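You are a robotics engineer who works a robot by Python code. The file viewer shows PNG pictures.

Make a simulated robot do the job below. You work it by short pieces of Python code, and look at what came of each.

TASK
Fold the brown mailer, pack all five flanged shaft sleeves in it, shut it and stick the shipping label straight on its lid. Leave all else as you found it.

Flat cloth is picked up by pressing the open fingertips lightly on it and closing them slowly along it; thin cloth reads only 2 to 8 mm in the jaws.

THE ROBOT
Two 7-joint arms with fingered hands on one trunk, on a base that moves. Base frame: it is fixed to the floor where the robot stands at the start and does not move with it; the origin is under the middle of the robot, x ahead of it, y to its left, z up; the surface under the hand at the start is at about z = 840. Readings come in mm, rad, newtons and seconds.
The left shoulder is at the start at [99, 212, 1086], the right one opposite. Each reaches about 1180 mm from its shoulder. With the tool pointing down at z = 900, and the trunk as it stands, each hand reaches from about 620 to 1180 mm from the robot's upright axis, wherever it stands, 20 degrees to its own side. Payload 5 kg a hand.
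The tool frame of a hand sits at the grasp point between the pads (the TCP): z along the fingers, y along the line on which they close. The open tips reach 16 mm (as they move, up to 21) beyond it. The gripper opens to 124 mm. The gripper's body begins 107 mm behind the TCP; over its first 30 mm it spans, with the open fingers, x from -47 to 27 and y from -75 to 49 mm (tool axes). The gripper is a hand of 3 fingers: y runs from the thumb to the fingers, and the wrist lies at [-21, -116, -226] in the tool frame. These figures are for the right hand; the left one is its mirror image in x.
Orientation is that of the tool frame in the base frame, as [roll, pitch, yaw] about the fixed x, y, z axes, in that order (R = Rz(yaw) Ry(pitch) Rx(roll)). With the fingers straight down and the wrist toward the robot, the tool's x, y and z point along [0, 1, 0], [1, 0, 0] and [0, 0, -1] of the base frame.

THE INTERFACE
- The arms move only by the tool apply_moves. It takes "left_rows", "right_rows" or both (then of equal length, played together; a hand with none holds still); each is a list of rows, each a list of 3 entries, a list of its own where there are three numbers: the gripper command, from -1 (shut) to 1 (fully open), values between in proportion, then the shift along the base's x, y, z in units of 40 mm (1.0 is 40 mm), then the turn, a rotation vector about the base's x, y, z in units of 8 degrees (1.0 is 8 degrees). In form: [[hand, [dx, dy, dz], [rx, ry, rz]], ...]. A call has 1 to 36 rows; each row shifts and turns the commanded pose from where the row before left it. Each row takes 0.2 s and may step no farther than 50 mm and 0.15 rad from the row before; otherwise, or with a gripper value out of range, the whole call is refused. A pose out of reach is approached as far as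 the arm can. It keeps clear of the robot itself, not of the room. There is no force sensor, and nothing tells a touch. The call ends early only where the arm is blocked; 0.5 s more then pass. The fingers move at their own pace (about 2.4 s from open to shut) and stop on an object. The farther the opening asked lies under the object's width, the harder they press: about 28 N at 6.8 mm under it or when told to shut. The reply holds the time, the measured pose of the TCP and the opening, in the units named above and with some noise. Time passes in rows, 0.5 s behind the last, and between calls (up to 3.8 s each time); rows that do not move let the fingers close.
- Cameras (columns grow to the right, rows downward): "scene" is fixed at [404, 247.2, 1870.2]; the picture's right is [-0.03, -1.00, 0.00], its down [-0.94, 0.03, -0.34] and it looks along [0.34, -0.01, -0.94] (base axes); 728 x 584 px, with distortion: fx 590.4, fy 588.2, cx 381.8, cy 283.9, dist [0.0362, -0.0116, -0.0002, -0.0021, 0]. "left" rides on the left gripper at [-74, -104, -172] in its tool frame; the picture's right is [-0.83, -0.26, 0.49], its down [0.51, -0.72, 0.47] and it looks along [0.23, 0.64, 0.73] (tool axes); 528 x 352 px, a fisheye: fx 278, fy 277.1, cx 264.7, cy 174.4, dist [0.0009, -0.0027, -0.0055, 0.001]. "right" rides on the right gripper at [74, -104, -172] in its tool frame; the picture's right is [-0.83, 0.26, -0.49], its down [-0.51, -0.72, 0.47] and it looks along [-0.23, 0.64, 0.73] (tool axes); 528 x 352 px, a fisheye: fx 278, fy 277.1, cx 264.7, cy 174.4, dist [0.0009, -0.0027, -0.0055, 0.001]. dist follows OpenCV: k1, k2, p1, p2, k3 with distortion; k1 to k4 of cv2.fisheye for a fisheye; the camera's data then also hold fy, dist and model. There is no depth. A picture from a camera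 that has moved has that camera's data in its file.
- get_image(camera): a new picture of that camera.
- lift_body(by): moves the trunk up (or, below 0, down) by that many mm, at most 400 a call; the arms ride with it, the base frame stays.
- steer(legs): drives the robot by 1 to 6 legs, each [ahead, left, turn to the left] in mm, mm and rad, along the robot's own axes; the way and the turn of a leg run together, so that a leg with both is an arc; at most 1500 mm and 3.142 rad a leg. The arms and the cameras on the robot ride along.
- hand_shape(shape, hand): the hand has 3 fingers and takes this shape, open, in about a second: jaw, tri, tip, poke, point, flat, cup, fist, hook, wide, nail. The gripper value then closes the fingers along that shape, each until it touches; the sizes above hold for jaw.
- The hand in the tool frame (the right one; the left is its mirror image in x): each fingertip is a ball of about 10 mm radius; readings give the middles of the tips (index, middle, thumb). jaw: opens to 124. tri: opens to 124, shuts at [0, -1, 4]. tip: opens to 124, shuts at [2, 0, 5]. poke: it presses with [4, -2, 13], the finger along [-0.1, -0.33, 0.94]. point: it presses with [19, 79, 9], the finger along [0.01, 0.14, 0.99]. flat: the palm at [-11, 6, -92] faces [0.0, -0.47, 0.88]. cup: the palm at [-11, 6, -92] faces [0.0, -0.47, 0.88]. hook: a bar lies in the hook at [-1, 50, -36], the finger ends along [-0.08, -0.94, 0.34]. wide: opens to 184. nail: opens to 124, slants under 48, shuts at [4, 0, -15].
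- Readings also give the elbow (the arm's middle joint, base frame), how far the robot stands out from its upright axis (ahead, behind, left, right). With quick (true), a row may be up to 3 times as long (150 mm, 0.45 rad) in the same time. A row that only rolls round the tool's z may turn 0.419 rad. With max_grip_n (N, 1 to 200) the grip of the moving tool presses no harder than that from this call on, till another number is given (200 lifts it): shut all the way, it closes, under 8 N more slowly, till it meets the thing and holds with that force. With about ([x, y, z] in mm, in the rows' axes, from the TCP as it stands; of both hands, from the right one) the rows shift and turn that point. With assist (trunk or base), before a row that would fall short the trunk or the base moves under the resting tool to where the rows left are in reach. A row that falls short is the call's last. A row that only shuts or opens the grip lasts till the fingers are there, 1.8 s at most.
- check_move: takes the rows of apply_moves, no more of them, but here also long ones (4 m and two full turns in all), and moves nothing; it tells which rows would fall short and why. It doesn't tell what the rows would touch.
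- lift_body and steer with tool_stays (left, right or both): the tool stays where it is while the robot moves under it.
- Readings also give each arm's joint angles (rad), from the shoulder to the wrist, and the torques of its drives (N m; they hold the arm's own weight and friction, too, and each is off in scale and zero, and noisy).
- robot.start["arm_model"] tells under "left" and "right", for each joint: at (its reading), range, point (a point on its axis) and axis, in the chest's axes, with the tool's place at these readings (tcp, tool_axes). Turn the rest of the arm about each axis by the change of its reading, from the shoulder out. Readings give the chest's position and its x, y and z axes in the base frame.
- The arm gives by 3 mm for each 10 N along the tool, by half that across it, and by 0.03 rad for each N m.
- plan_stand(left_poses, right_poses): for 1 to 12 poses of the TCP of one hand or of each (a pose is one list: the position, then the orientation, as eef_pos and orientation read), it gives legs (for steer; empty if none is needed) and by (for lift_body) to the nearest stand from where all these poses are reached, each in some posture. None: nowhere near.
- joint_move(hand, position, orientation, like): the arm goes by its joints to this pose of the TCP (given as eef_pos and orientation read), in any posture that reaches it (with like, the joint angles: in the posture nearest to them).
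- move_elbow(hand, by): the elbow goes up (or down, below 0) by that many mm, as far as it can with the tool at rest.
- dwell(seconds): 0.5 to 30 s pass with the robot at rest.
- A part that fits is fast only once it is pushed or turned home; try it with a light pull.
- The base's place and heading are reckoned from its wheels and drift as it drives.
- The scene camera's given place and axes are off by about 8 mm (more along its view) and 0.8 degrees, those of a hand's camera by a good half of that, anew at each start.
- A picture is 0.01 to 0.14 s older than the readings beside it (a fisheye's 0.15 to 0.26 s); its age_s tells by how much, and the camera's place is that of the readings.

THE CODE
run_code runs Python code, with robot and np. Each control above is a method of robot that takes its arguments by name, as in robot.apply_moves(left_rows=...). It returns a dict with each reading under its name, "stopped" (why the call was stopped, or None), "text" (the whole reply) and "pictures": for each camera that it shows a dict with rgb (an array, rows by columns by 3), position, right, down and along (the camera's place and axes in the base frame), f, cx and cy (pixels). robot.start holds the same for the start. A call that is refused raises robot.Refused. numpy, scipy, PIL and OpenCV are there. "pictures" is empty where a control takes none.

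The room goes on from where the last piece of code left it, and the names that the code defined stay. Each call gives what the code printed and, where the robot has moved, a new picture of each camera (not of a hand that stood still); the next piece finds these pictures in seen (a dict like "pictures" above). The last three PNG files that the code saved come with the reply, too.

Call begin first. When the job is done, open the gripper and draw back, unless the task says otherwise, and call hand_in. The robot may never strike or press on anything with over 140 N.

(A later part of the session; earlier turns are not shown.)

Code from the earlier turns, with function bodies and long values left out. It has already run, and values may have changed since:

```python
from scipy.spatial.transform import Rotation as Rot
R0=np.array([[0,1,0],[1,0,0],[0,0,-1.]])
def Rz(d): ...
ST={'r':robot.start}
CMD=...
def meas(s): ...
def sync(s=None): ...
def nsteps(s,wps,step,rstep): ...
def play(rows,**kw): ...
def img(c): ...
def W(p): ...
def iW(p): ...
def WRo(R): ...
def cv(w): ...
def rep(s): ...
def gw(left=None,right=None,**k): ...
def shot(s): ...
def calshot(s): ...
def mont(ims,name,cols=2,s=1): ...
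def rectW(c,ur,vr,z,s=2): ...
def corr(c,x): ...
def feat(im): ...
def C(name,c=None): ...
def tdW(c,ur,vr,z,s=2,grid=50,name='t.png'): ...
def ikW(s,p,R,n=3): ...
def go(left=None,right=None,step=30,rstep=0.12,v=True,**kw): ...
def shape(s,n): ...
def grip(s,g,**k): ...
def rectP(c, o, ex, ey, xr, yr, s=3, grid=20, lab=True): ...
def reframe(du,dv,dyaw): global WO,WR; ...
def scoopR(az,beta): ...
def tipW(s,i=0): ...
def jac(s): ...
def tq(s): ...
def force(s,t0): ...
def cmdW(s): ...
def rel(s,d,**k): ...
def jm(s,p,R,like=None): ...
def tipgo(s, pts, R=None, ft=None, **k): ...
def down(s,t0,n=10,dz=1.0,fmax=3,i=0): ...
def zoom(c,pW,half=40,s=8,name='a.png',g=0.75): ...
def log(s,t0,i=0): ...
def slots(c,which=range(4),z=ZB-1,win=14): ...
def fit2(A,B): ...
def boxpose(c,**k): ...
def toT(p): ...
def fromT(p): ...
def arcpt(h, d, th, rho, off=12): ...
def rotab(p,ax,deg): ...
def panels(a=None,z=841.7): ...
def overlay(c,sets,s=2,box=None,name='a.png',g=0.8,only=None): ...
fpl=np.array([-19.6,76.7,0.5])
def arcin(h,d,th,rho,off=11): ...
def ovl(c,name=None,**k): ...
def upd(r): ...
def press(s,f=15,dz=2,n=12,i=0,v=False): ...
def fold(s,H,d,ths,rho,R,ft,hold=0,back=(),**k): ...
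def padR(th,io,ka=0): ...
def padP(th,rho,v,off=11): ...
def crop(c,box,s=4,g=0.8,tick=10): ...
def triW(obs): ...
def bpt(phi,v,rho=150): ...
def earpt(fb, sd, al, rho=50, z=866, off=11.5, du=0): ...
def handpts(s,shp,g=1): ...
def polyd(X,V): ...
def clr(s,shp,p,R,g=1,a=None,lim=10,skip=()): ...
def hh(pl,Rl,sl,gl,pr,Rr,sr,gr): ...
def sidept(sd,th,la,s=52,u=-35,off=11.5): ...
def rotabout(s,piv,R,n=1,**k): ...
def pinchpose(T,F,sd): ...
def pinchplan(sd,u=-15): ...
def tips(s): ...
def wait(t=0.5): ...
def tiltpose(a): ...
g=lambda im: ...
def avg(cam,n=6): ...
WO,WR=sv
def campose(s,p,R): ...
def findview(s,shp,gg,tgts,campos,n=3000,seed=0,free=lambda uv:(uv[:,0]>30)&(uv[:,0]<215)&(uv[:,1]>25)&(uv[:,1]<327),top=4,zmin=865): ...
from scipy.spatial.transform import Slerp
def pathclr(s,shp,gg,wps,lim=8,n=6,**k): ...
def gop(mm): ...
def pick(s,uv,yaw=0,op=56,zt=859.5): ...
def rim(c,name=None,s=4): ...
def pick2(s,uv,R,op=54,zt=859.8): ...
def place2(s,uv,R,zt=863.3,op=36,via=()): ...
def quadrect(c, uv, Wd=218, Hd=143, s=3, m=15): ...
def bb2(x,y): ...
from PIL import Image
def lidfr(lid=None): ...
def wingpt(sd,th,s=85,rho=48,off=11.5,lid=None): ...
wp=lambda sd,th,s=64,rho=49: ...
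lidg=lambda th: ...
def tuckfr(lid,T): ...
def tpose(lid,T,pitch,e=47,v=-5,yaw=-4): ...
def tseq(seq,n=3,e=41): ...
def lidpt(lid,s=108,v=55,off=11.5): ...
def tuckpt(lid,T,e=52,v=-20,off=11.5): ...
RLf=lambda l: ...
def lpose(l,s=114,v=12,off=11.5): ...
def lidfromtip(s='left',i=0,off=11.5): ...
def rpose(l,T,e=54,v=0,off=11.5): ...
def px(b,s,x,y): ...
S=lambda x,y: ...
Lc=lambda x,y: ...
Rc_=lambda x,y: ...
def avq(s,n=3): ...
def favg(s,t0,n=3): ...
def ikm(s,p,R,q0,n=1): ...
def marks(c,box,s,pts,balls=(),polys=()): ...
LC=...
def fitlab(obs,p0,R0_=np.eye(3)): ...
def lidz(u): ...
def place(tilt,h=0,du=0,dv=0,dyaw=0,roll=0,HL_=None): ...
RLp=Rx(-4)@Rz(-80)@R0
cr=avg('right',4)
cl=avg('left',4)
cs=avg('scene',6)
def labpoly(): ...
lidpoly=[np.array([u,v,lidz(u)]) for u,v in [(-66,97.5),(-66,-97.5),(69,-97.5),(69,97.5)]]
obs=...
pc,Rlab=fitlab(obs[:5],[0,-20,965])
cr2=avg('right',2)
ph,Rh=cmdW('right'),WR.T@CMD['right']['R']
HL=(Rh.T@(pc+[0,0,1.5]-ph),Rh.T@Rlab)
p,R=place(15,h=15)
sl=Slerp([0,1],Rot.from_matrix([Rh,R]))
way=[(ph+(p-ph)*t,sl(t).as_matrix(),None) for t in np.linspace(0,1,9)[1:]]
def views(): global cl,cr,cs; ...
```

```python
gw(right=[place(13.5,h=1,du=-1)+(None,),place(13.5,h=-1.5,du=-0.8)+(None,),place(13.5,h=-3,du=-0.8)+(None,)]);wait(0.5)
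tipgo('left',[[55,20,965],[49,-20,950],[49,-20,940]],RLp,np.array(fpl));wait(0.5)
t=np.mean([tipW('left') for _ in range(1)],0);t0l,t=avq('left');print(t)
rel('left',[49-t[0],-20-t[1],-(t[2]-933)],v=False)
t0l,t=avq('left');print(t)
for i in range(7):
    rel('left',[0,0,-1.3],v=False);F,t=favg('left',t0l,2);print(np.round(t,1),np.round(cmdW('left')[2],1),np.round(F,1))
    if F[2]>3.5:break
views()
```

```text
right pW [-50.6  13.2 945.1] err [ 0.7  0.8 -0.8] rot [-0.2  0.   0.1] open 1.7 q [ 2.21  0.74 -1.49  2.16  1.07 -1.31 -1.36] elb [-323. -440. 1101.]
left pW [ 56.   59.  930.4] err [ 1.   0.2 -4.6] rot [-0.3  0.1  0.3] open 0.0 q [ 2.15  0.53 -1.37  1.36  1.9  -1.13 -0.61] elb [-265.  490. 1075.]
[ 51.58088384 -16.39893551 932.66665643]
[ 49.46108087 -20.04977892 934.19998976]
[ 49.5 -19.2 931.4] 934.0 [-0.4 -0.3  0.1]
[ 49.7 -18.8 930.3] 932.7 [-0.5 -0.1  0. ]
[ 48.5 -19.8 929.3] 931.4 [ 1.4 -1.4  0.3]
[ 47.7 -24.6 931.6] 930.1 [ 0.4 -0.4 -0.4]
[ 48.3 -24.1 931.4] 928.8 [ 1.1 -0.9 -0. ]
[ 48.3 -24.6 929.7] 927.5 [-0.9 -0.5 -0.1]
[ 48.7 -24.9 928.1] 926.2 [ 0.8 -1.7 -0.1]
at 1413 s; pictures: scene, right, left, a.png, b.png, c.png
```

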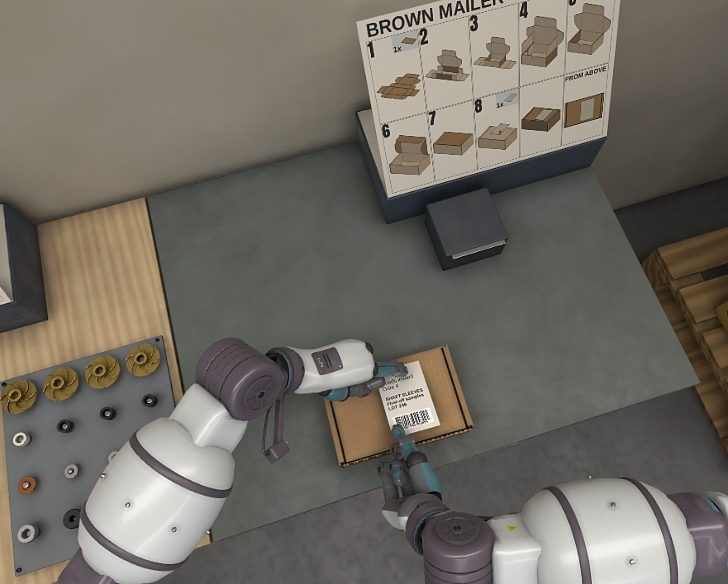

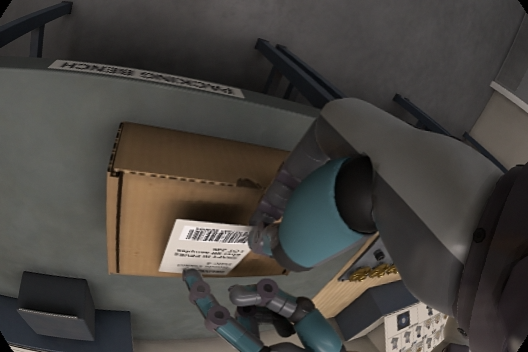

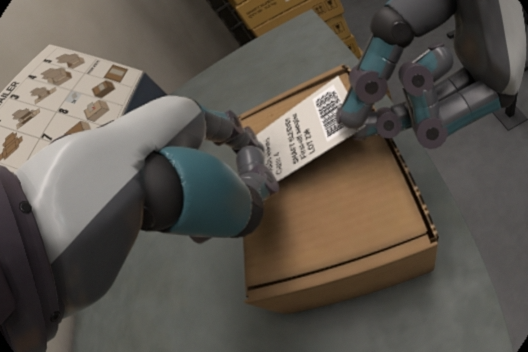

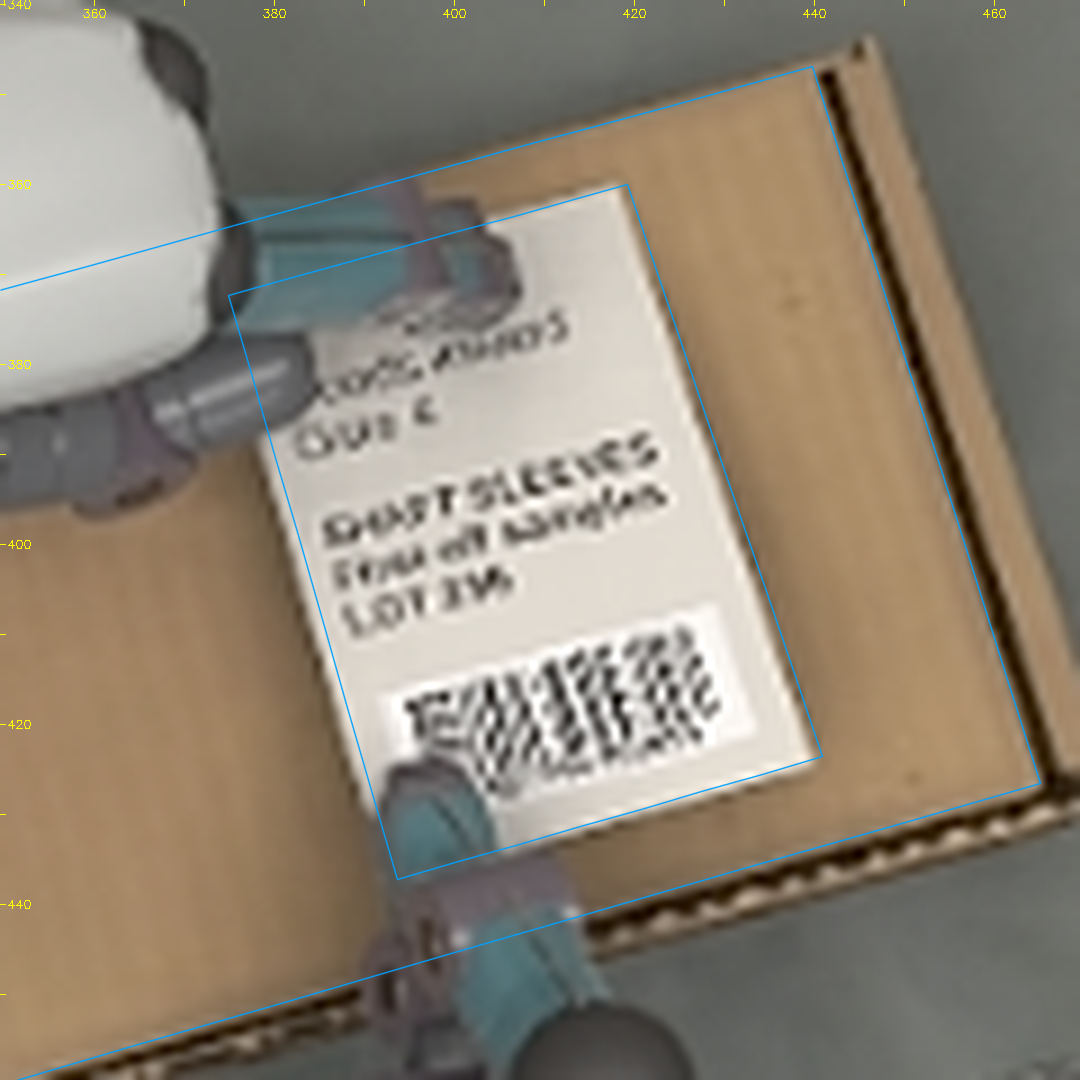

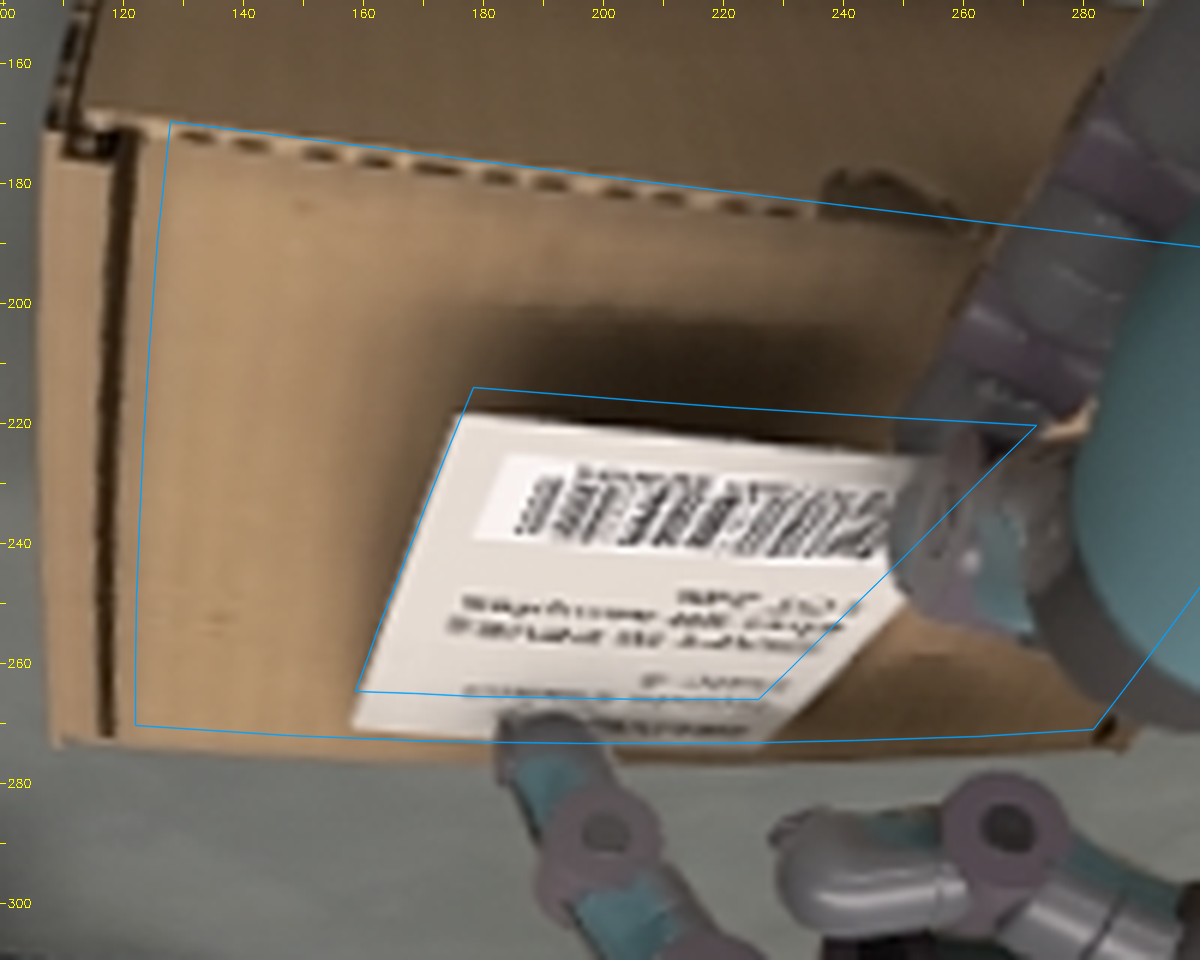

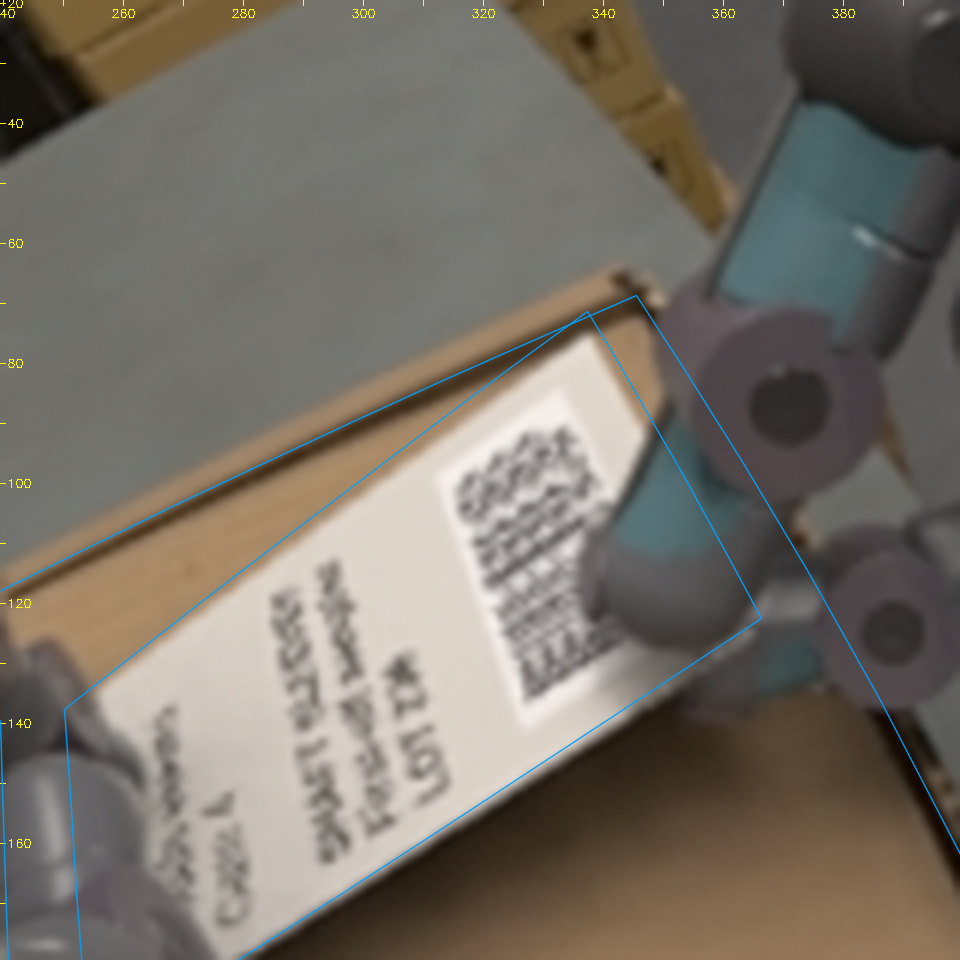

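```python
for i in range(6):
    rel('left',[0,0,-1.2],v=False);F,t=favg('left',t0l,2);print(np.round(t,1),np.round(cmdW('left')[2],1),np.round(F,1))
    if F[2]>3.5:break
views()
```

```text
[ 47.8 -23.  928.6] 925.0 [ 0.6 -1.8  1. ]
[ 47.7 -24.5 927.8] 923.8 [ 0.5 -0.7  1. ]
[ 47.8 -24.8 927.9] 922.6 [ 1.4 -1.4  2.9]
[ 47.4 -24.6 928.2] 921.4 [ 1.1 -1.5  4.1]
at 1419 s; pictures: scene, a.png, b.png, c.png
```

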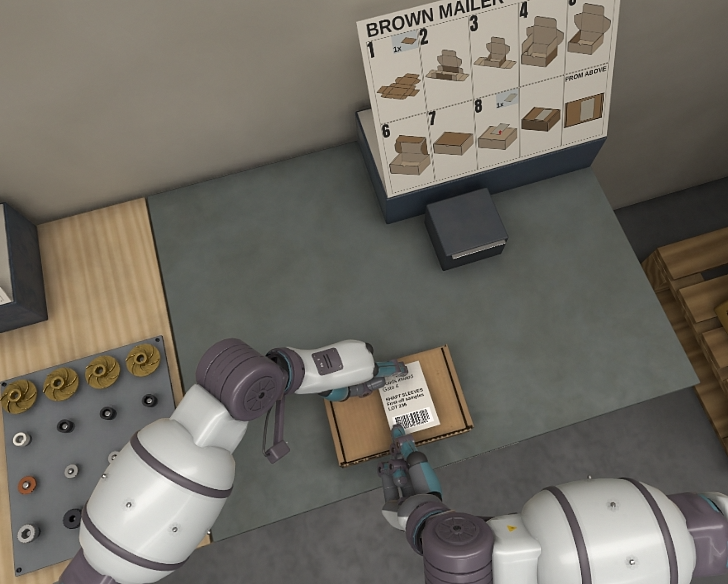

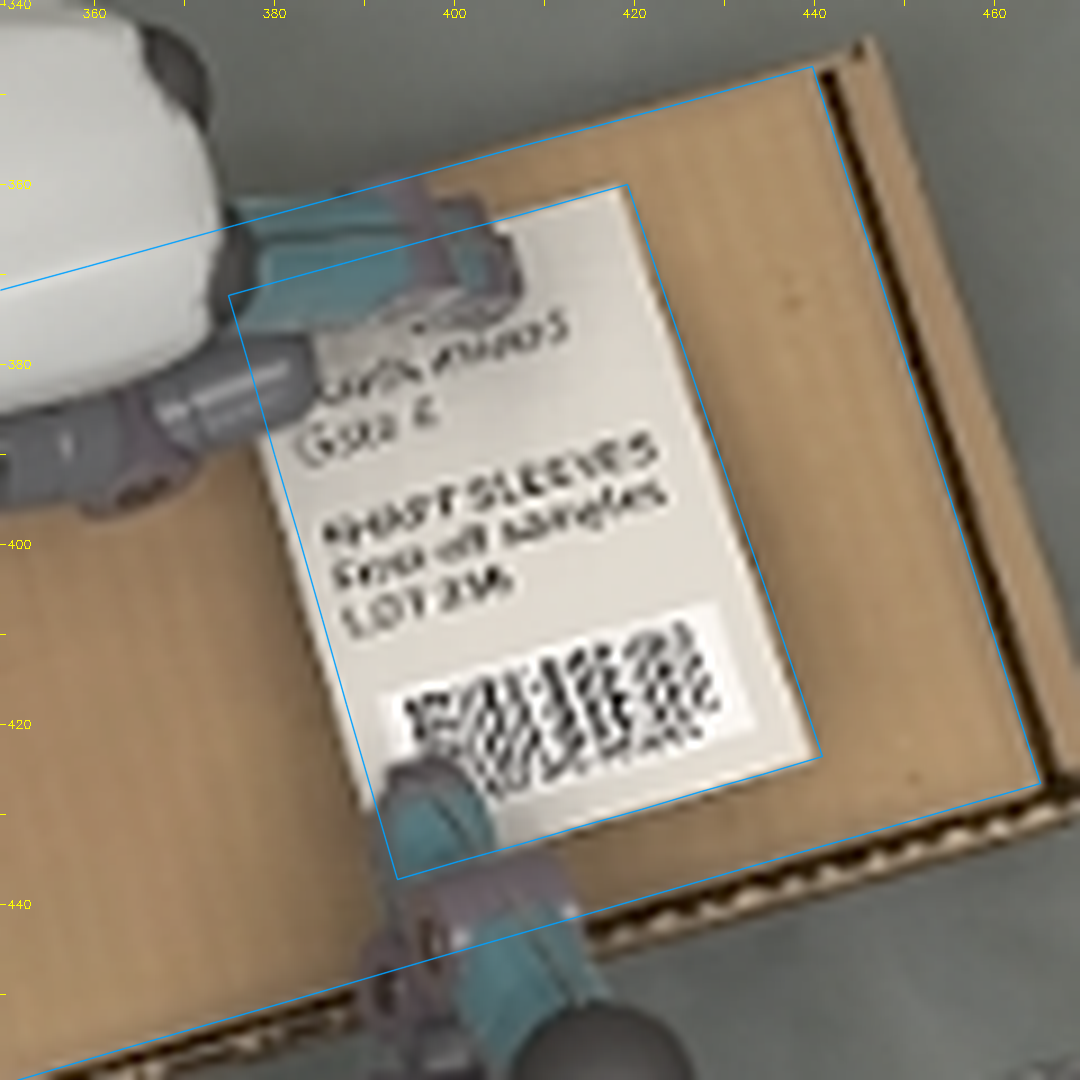

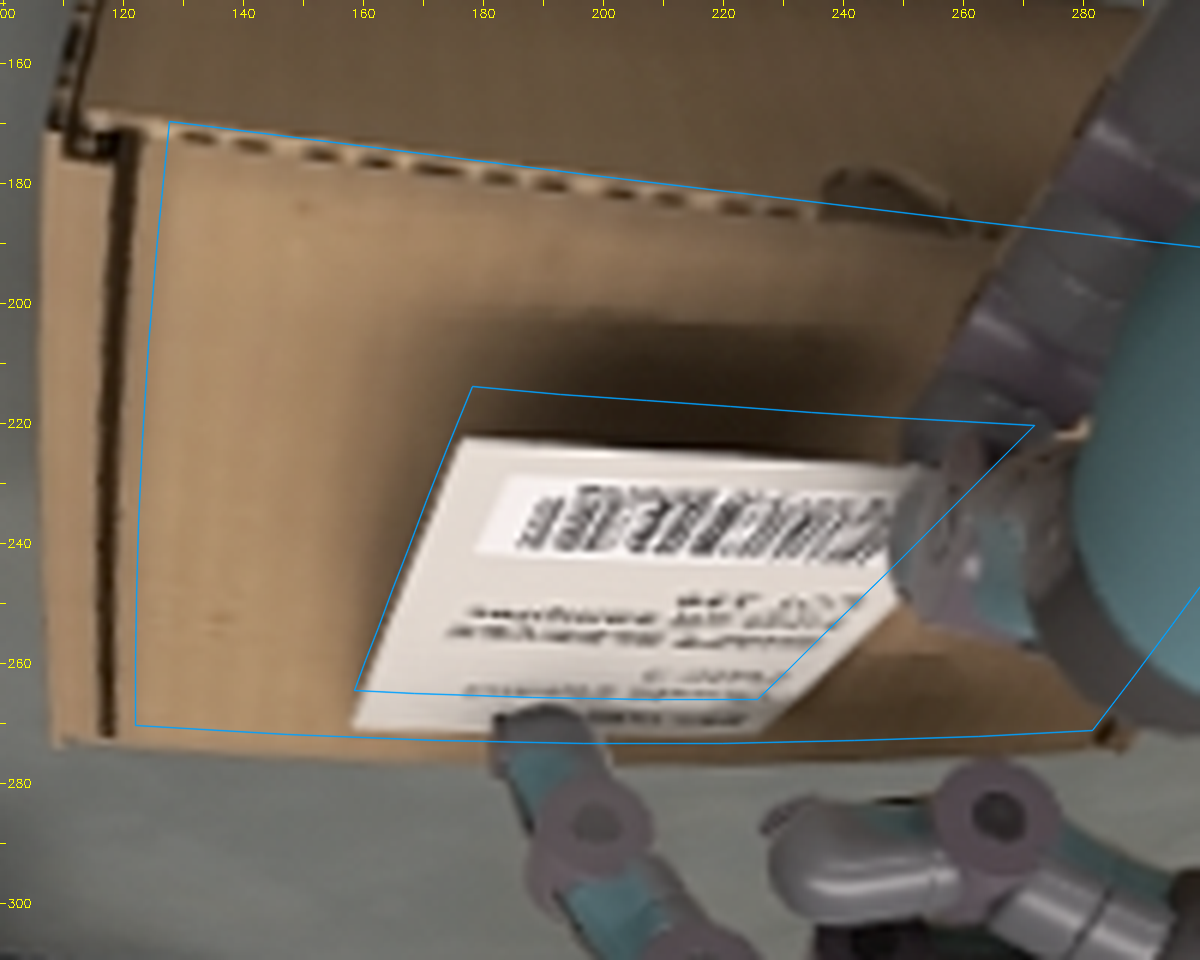

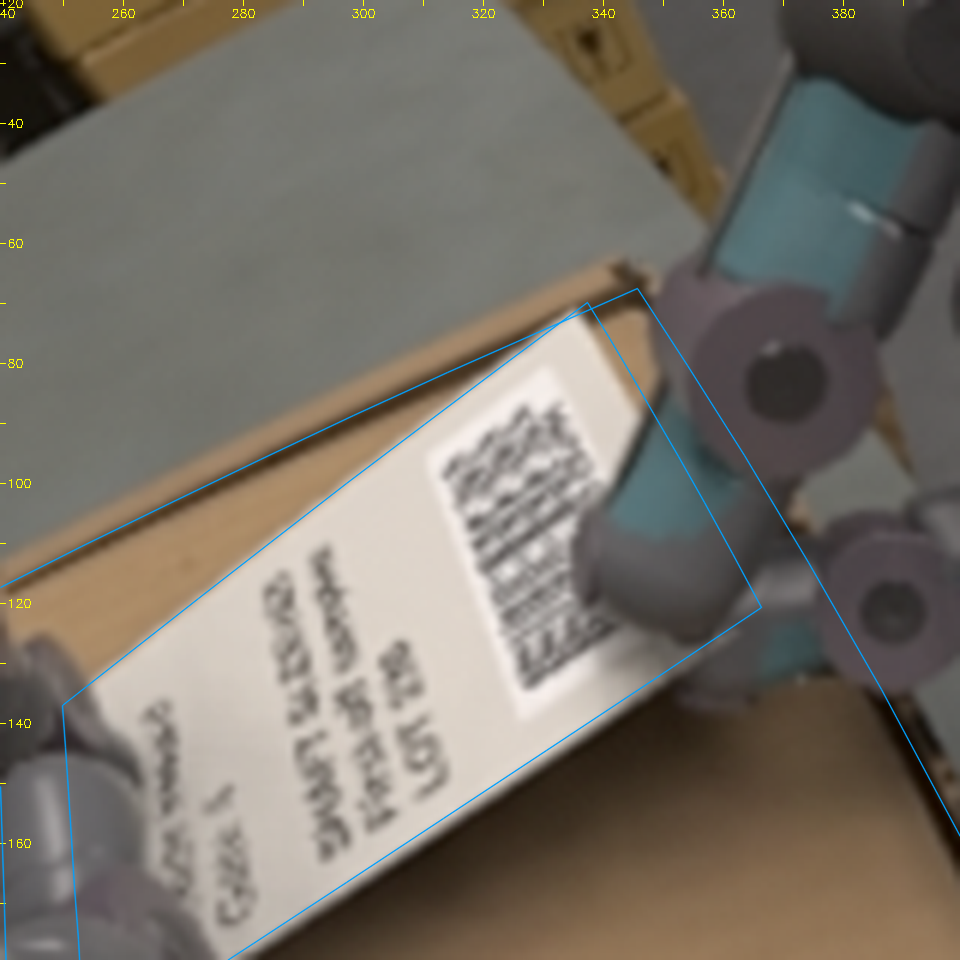

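```python
rel('left',[0,0,-1],v=False)
grip('right',gop(9),max_grip_n=15);wait(1.2);rep('right')
i0=crop(C('left'),(240,20,440,200),4)
gw(right=[(cmdW('right')+np.array([-3.*k,0,0]),None,None) for k in range(1,9)],v=False)
rel('left',[0,0,-1],v=False)
rel('right',[-25,0,10],v=False);wait(0.5)
i1=crop(C('left'),(240,20,440,200),4)
mont([i0,i1],'c.png',2)
cs=avg('scene',6);Image.fromarray(g(tdW(cs,(-90,90),(-130,130),916,s=4,name=None,grid=20))).save('t.png')
print(favg('left',t0l,2))
```

```text
right pW [-51.   13.3 945.3] err [ 0.3  0.9 -0.6] rot [0.  0.2 0.2] open 7.9 q [ 2.22  0.74 -1.5   2.16  1.07 -1.3  -1.35] elb [-322. -441. 1104.]
(array([ 0.95512944, -0.46480894,  3.48976056]), array([ 47.93827609, -24.90014095, 922.92651356]))
at 1426 s; pictures: scene, right, left, c.png, t.png
```

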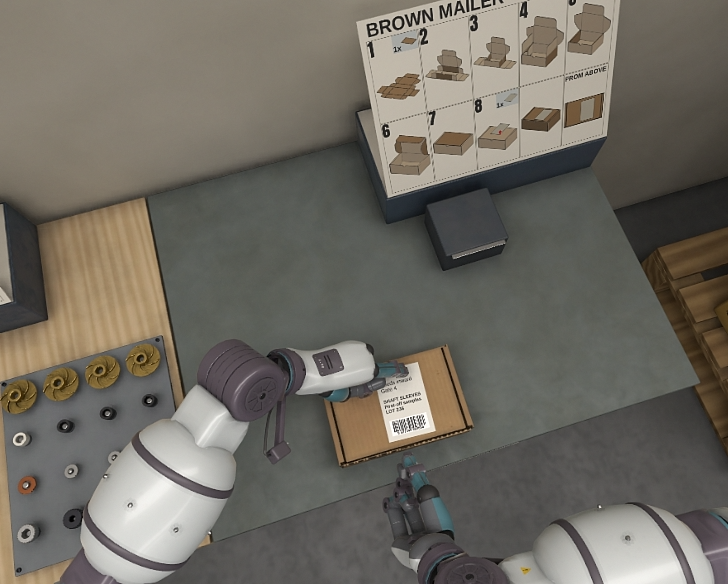

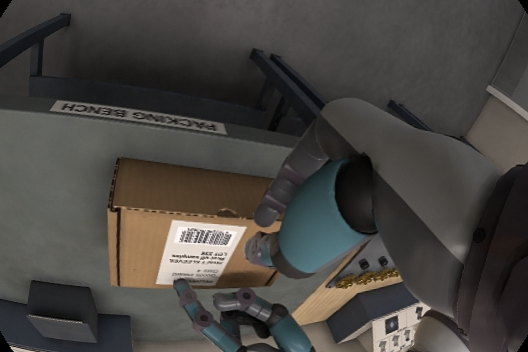

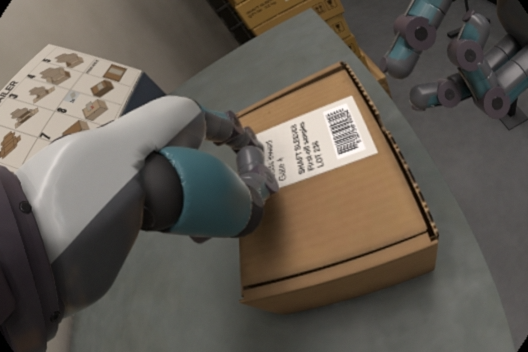

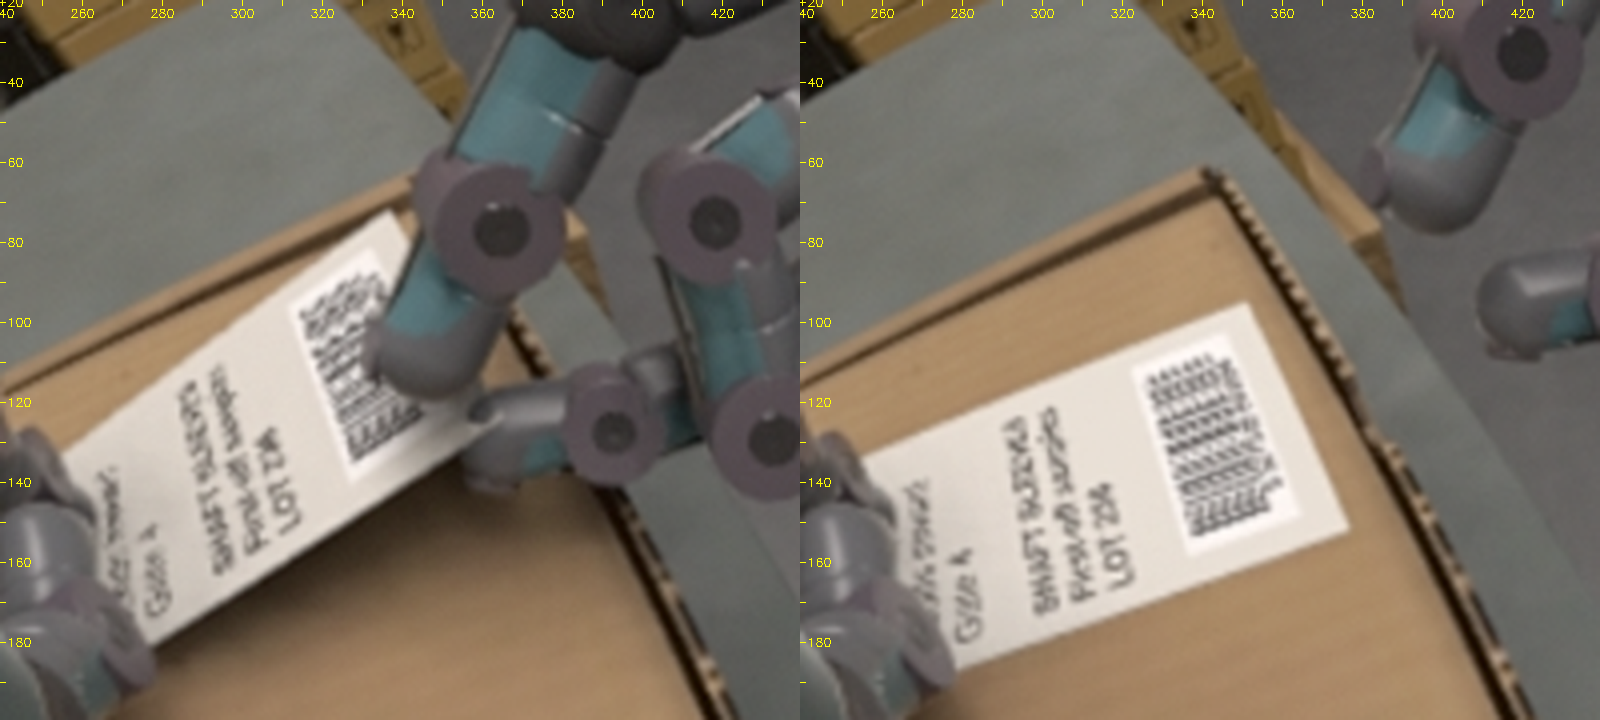

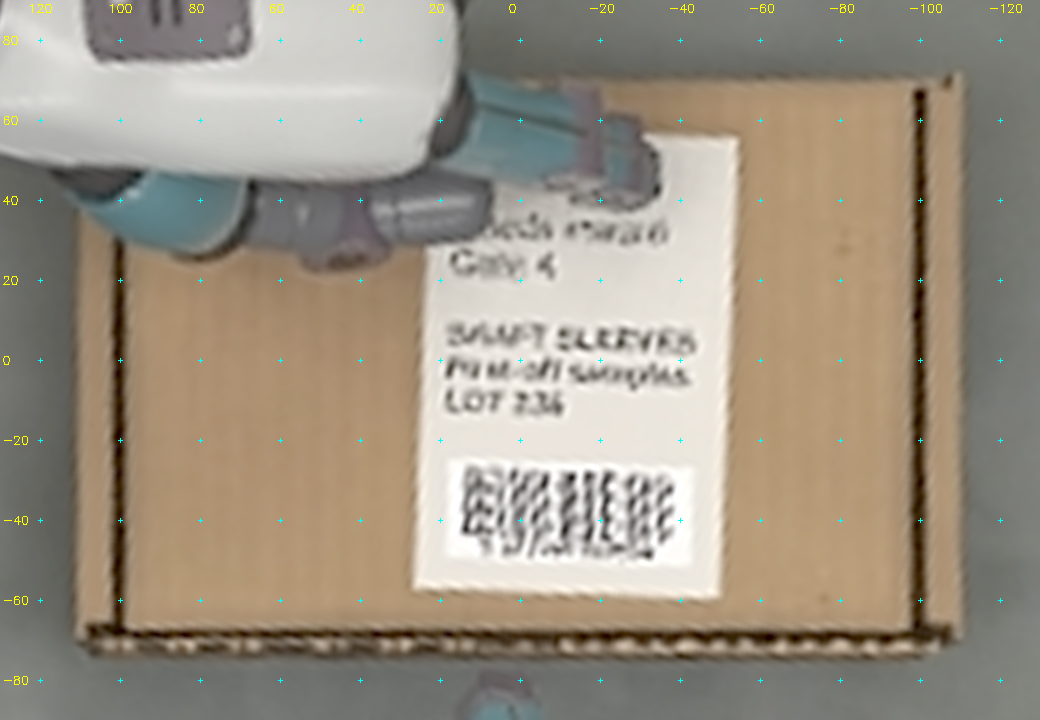

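```python
rel('right',[-15,-60,30],v=False)
def dab(u,v,f=10,hold=1.2,first=False):
    if not first:
        tipgo('left',[[u,v,946],[u,v,934]],RLp,np.array(fpl),v=False)
    t0,_=avq('left',1) if not first else (t0l,None)
    if not first:rel('left',[0,0,-5],v=False)
    for j in range(10):
        rel('left',[0,0,-2],v=False);F=force('left',t0)
        if F[2]>f:break
    wait(hold);F=force('left',t0);print((u,v),np.round(tipW('left'),1),np.round(F,1),j)
    rel('left',[0,0,8],v=False);rel('left',[0,0,16],v=False)
dab(48,-20,first=True)
for u,v in [(0,-14),(-42,-12),(-44,12),(-44,-38)]:dab(u,v)
cs=avg('scene',4);Image.fromarray(g(tdW(cs,(-90,90),(-130,130),916,s=4,name=None,grid=20))).save('t.png')
```

```text
(48, -20) [ 47.7 -24.5 924.4] [ 1.9 -1.3 11.2] 3
(0, -14) [  1.3 -15.8 920.8] [-0.2  1.1 11.5] 7
(-42, -12) [-39.6 -11.4 917.8] [ 4.2 -1.8 10.7] 8
(-44, 12) [-42.5  10.8 918.6] [ 0.7 -1.   7.5] 6
(-44, -38) [-42.3 -38.3 919.4] [ 1.7  1.4 10.4] 8
at 1469 s; pictures: scene, right, left, t.png
```

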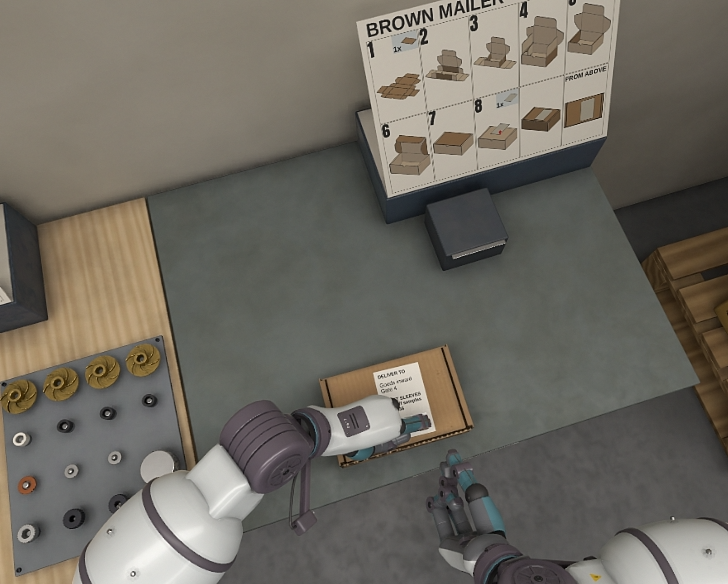

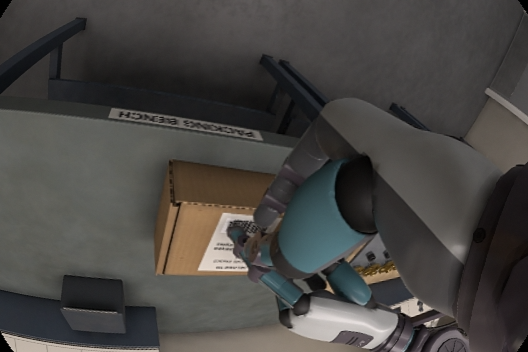

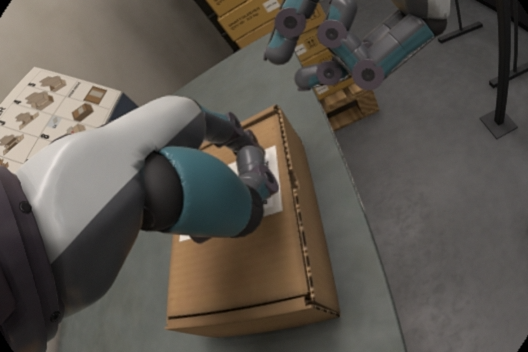

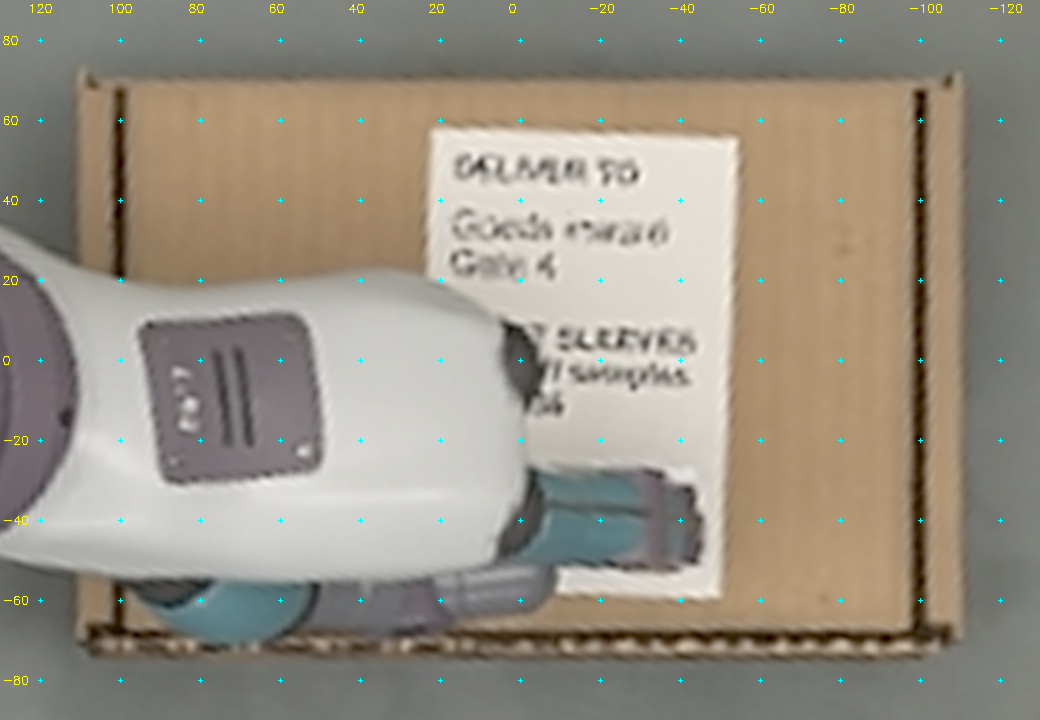

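```python
for u,v in [(0,-40),(44,-41),(44,10),(0,11),(22,-15),(-22,-13)]:dab(u,v,f=11)
dab(0,-14,f=15,hold=4)
rel('left',[0,30,60],v=False)
gw(left=[(np.array([-50,230,1020.]),Rz(-30)@R0,None)])
cs=avg('scene',6);Image.fromarray(g(tdW(cs,(-90,90),(-130,130),916,s=4,name=None,grid=20))).save('t.png')
cr=avg('right',3);cl=avg('left',3)
Image.fromarray(crop(cr,(130,130,330,310),6)).save('b.png');Image.fromarray(crop(cl,(270,20,470,220),6)).save('c.png')
```

```text
(0, -40) [  2.5 -41.2 920. ] [-0.4  1.  13. ] 7
(44, -41) [ 46.3 -41.9 922.4] [ 2.  -0.5 12.4] 6
(44, 10) [ 45.9  10.3 923. ] [ 1.2 -0.5 11.5] 7
(0, 11) [  2.1  11.5 919.8] [ 1.5 -0.1 12.3] 7
(22, -15) [ 24.4 -13.9 922.6] [ 0.4  2.1 10.1] 5
(-22, -13) [-20.9 -12.3 921.2] [ 2.6 -0.7 12.2] 7
(0, -14) [  1.7 -16.1 920.6] [ 1.   1.2 16. ] 9
left pW [ -49.6  232.7 1017.9] err [ 0.4  2.7 -2.1] rot [-0.1 -0.1  0.2] open 0.2 q [ 2.41  0.97 -1.49  1.95  1.47 -1.19  0.52] elb [-400.  656. 1152.]
at 1538 s; pictures: scene, left, t.png, b.png, c.png
```

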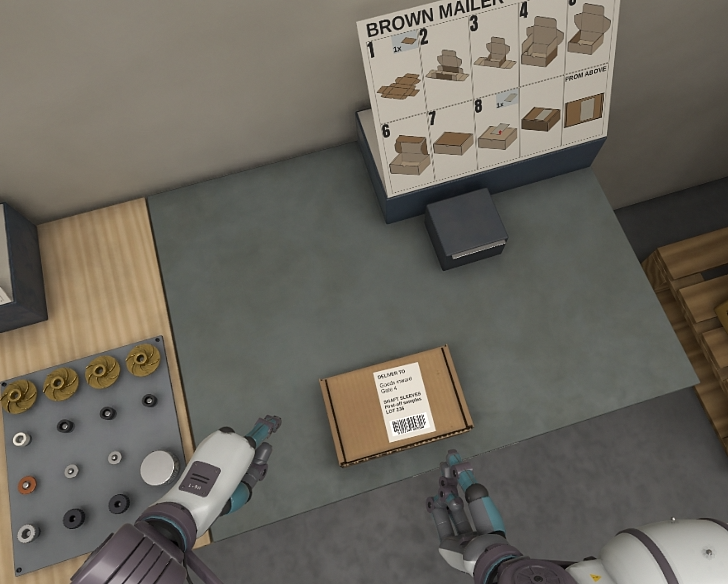

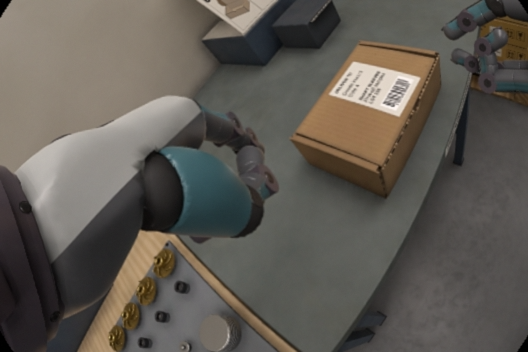

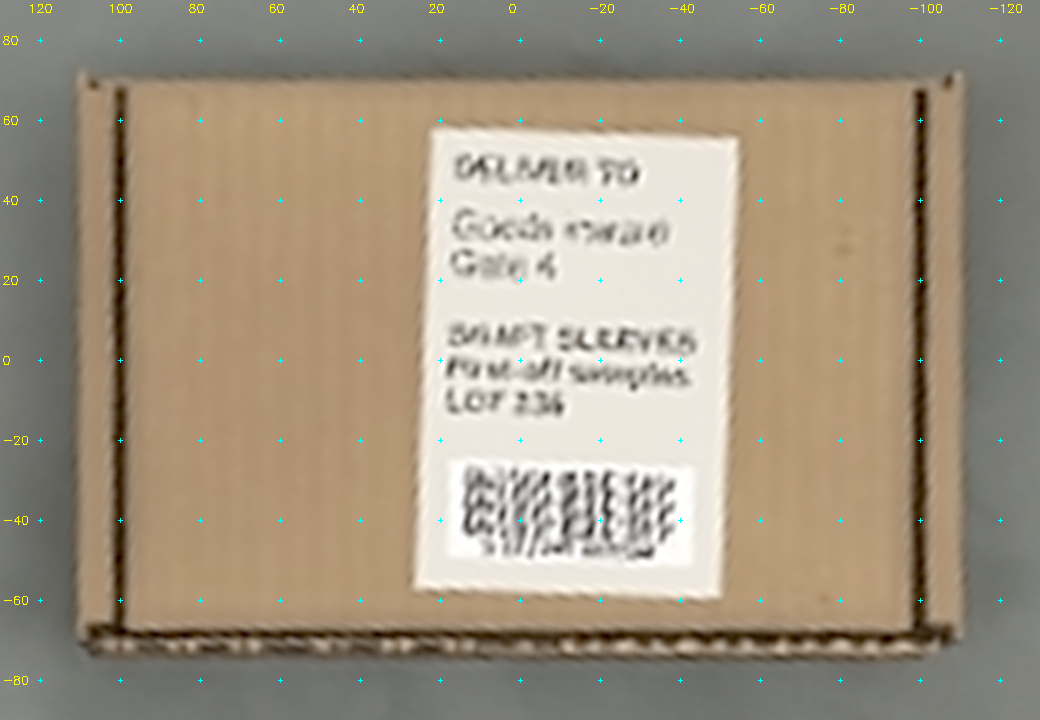

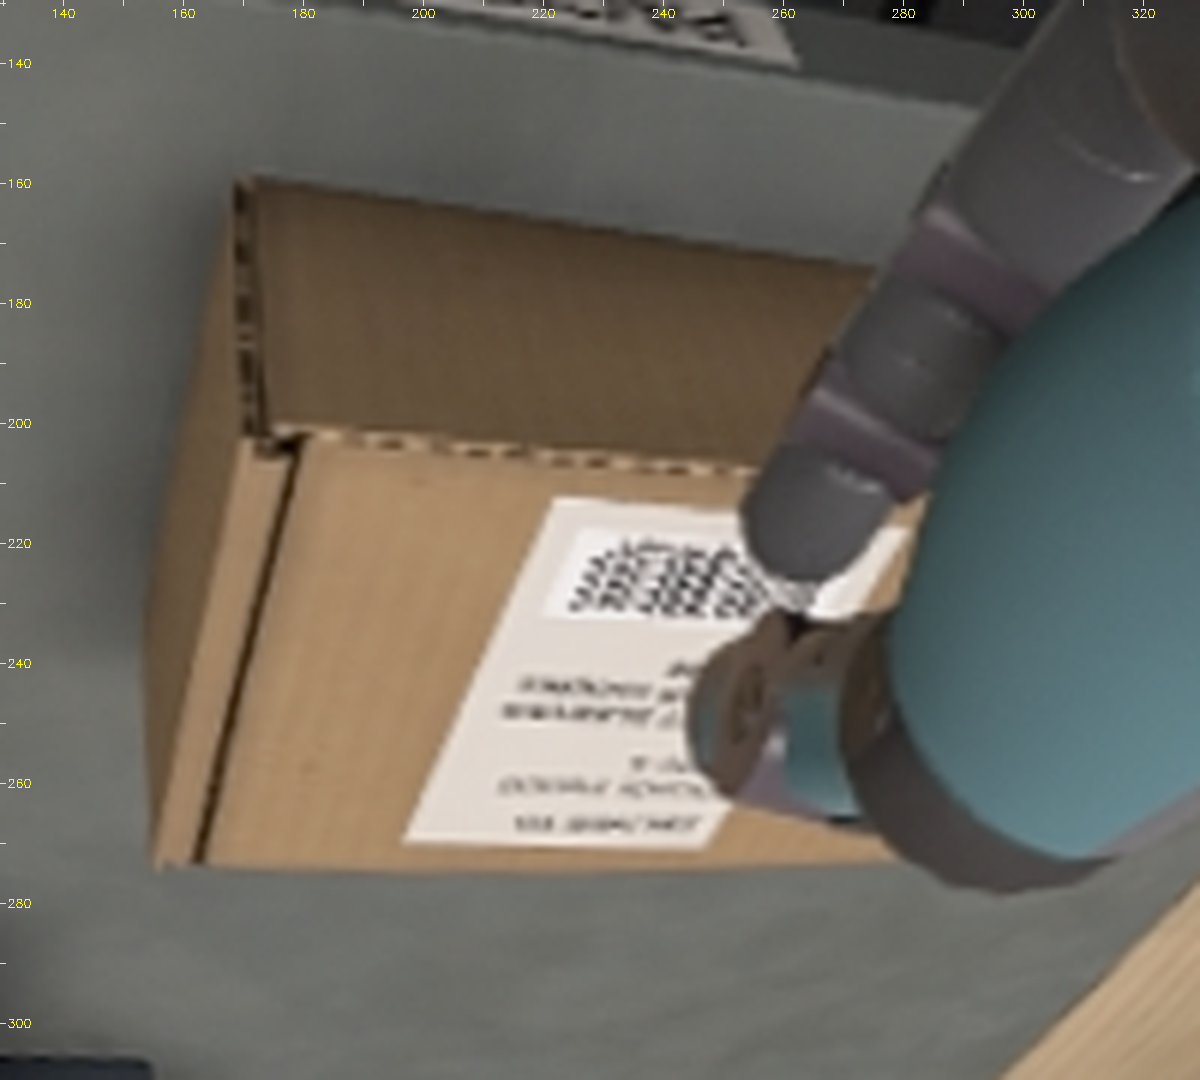

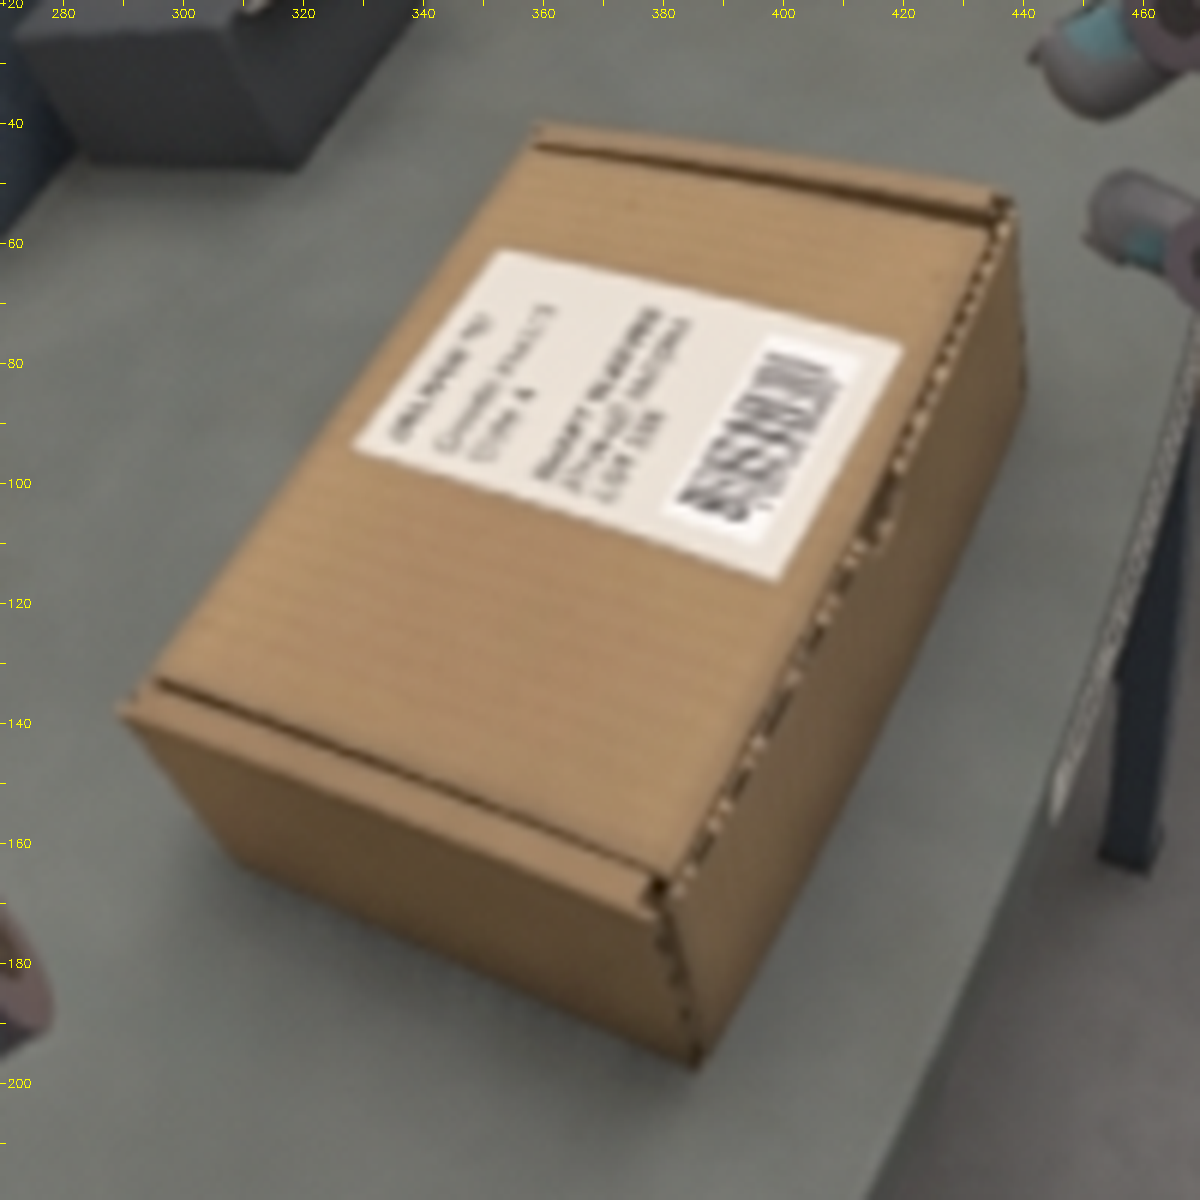

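```python
gw(left=[(np.array([-20,0,990.])-RLp@np.array(fpl),RLp,None)],v=False)
tipgo('left',[[-20,-14,950],[-20,-14,932]],RLp,np.array(fpl),v=False)
t0,_=avq('left',1)
for j in range(12):
    rel('left',[0,0,-2],v=False);F=force('left',t0)
    if F[2]>8:break
gw(left=[(cmdW('left')+np.array([4.*k,0,0.15*k]),None,None) for k in range(1,9)],v=False)
print(np.round(force('left',t0),1),np.round(tipW('left'),1))
rel('left',[0,0,10],v=False);rel('left',[0,0,20],v=False);rel('left',[0,30,60],v=False)
gw(left=[(np.array([-50,230,1020.]),Rz(-30)@R0,None)])
cs=avg('scene',6);Image.fromarray(g(tdW(cs,(-90,120),(-130,130),916,s=4,name=None,grid=20))).save('t.png')
```

```text
[-3.4 -1.3  6.6] [ 12.2 -15.6 920.6]
left pW [ -49.4  232.1 1015.1] err [ 0.6  2.1 -4.9] rot [-0.3 -0.3  0.4] open 119.1 q [ 2.36  0.97 -1.48  1.96  1.44 -1.18  0.53] elb [-402.  658. 1154.]
at 1552 s; pictures: scene, left, t.png
```

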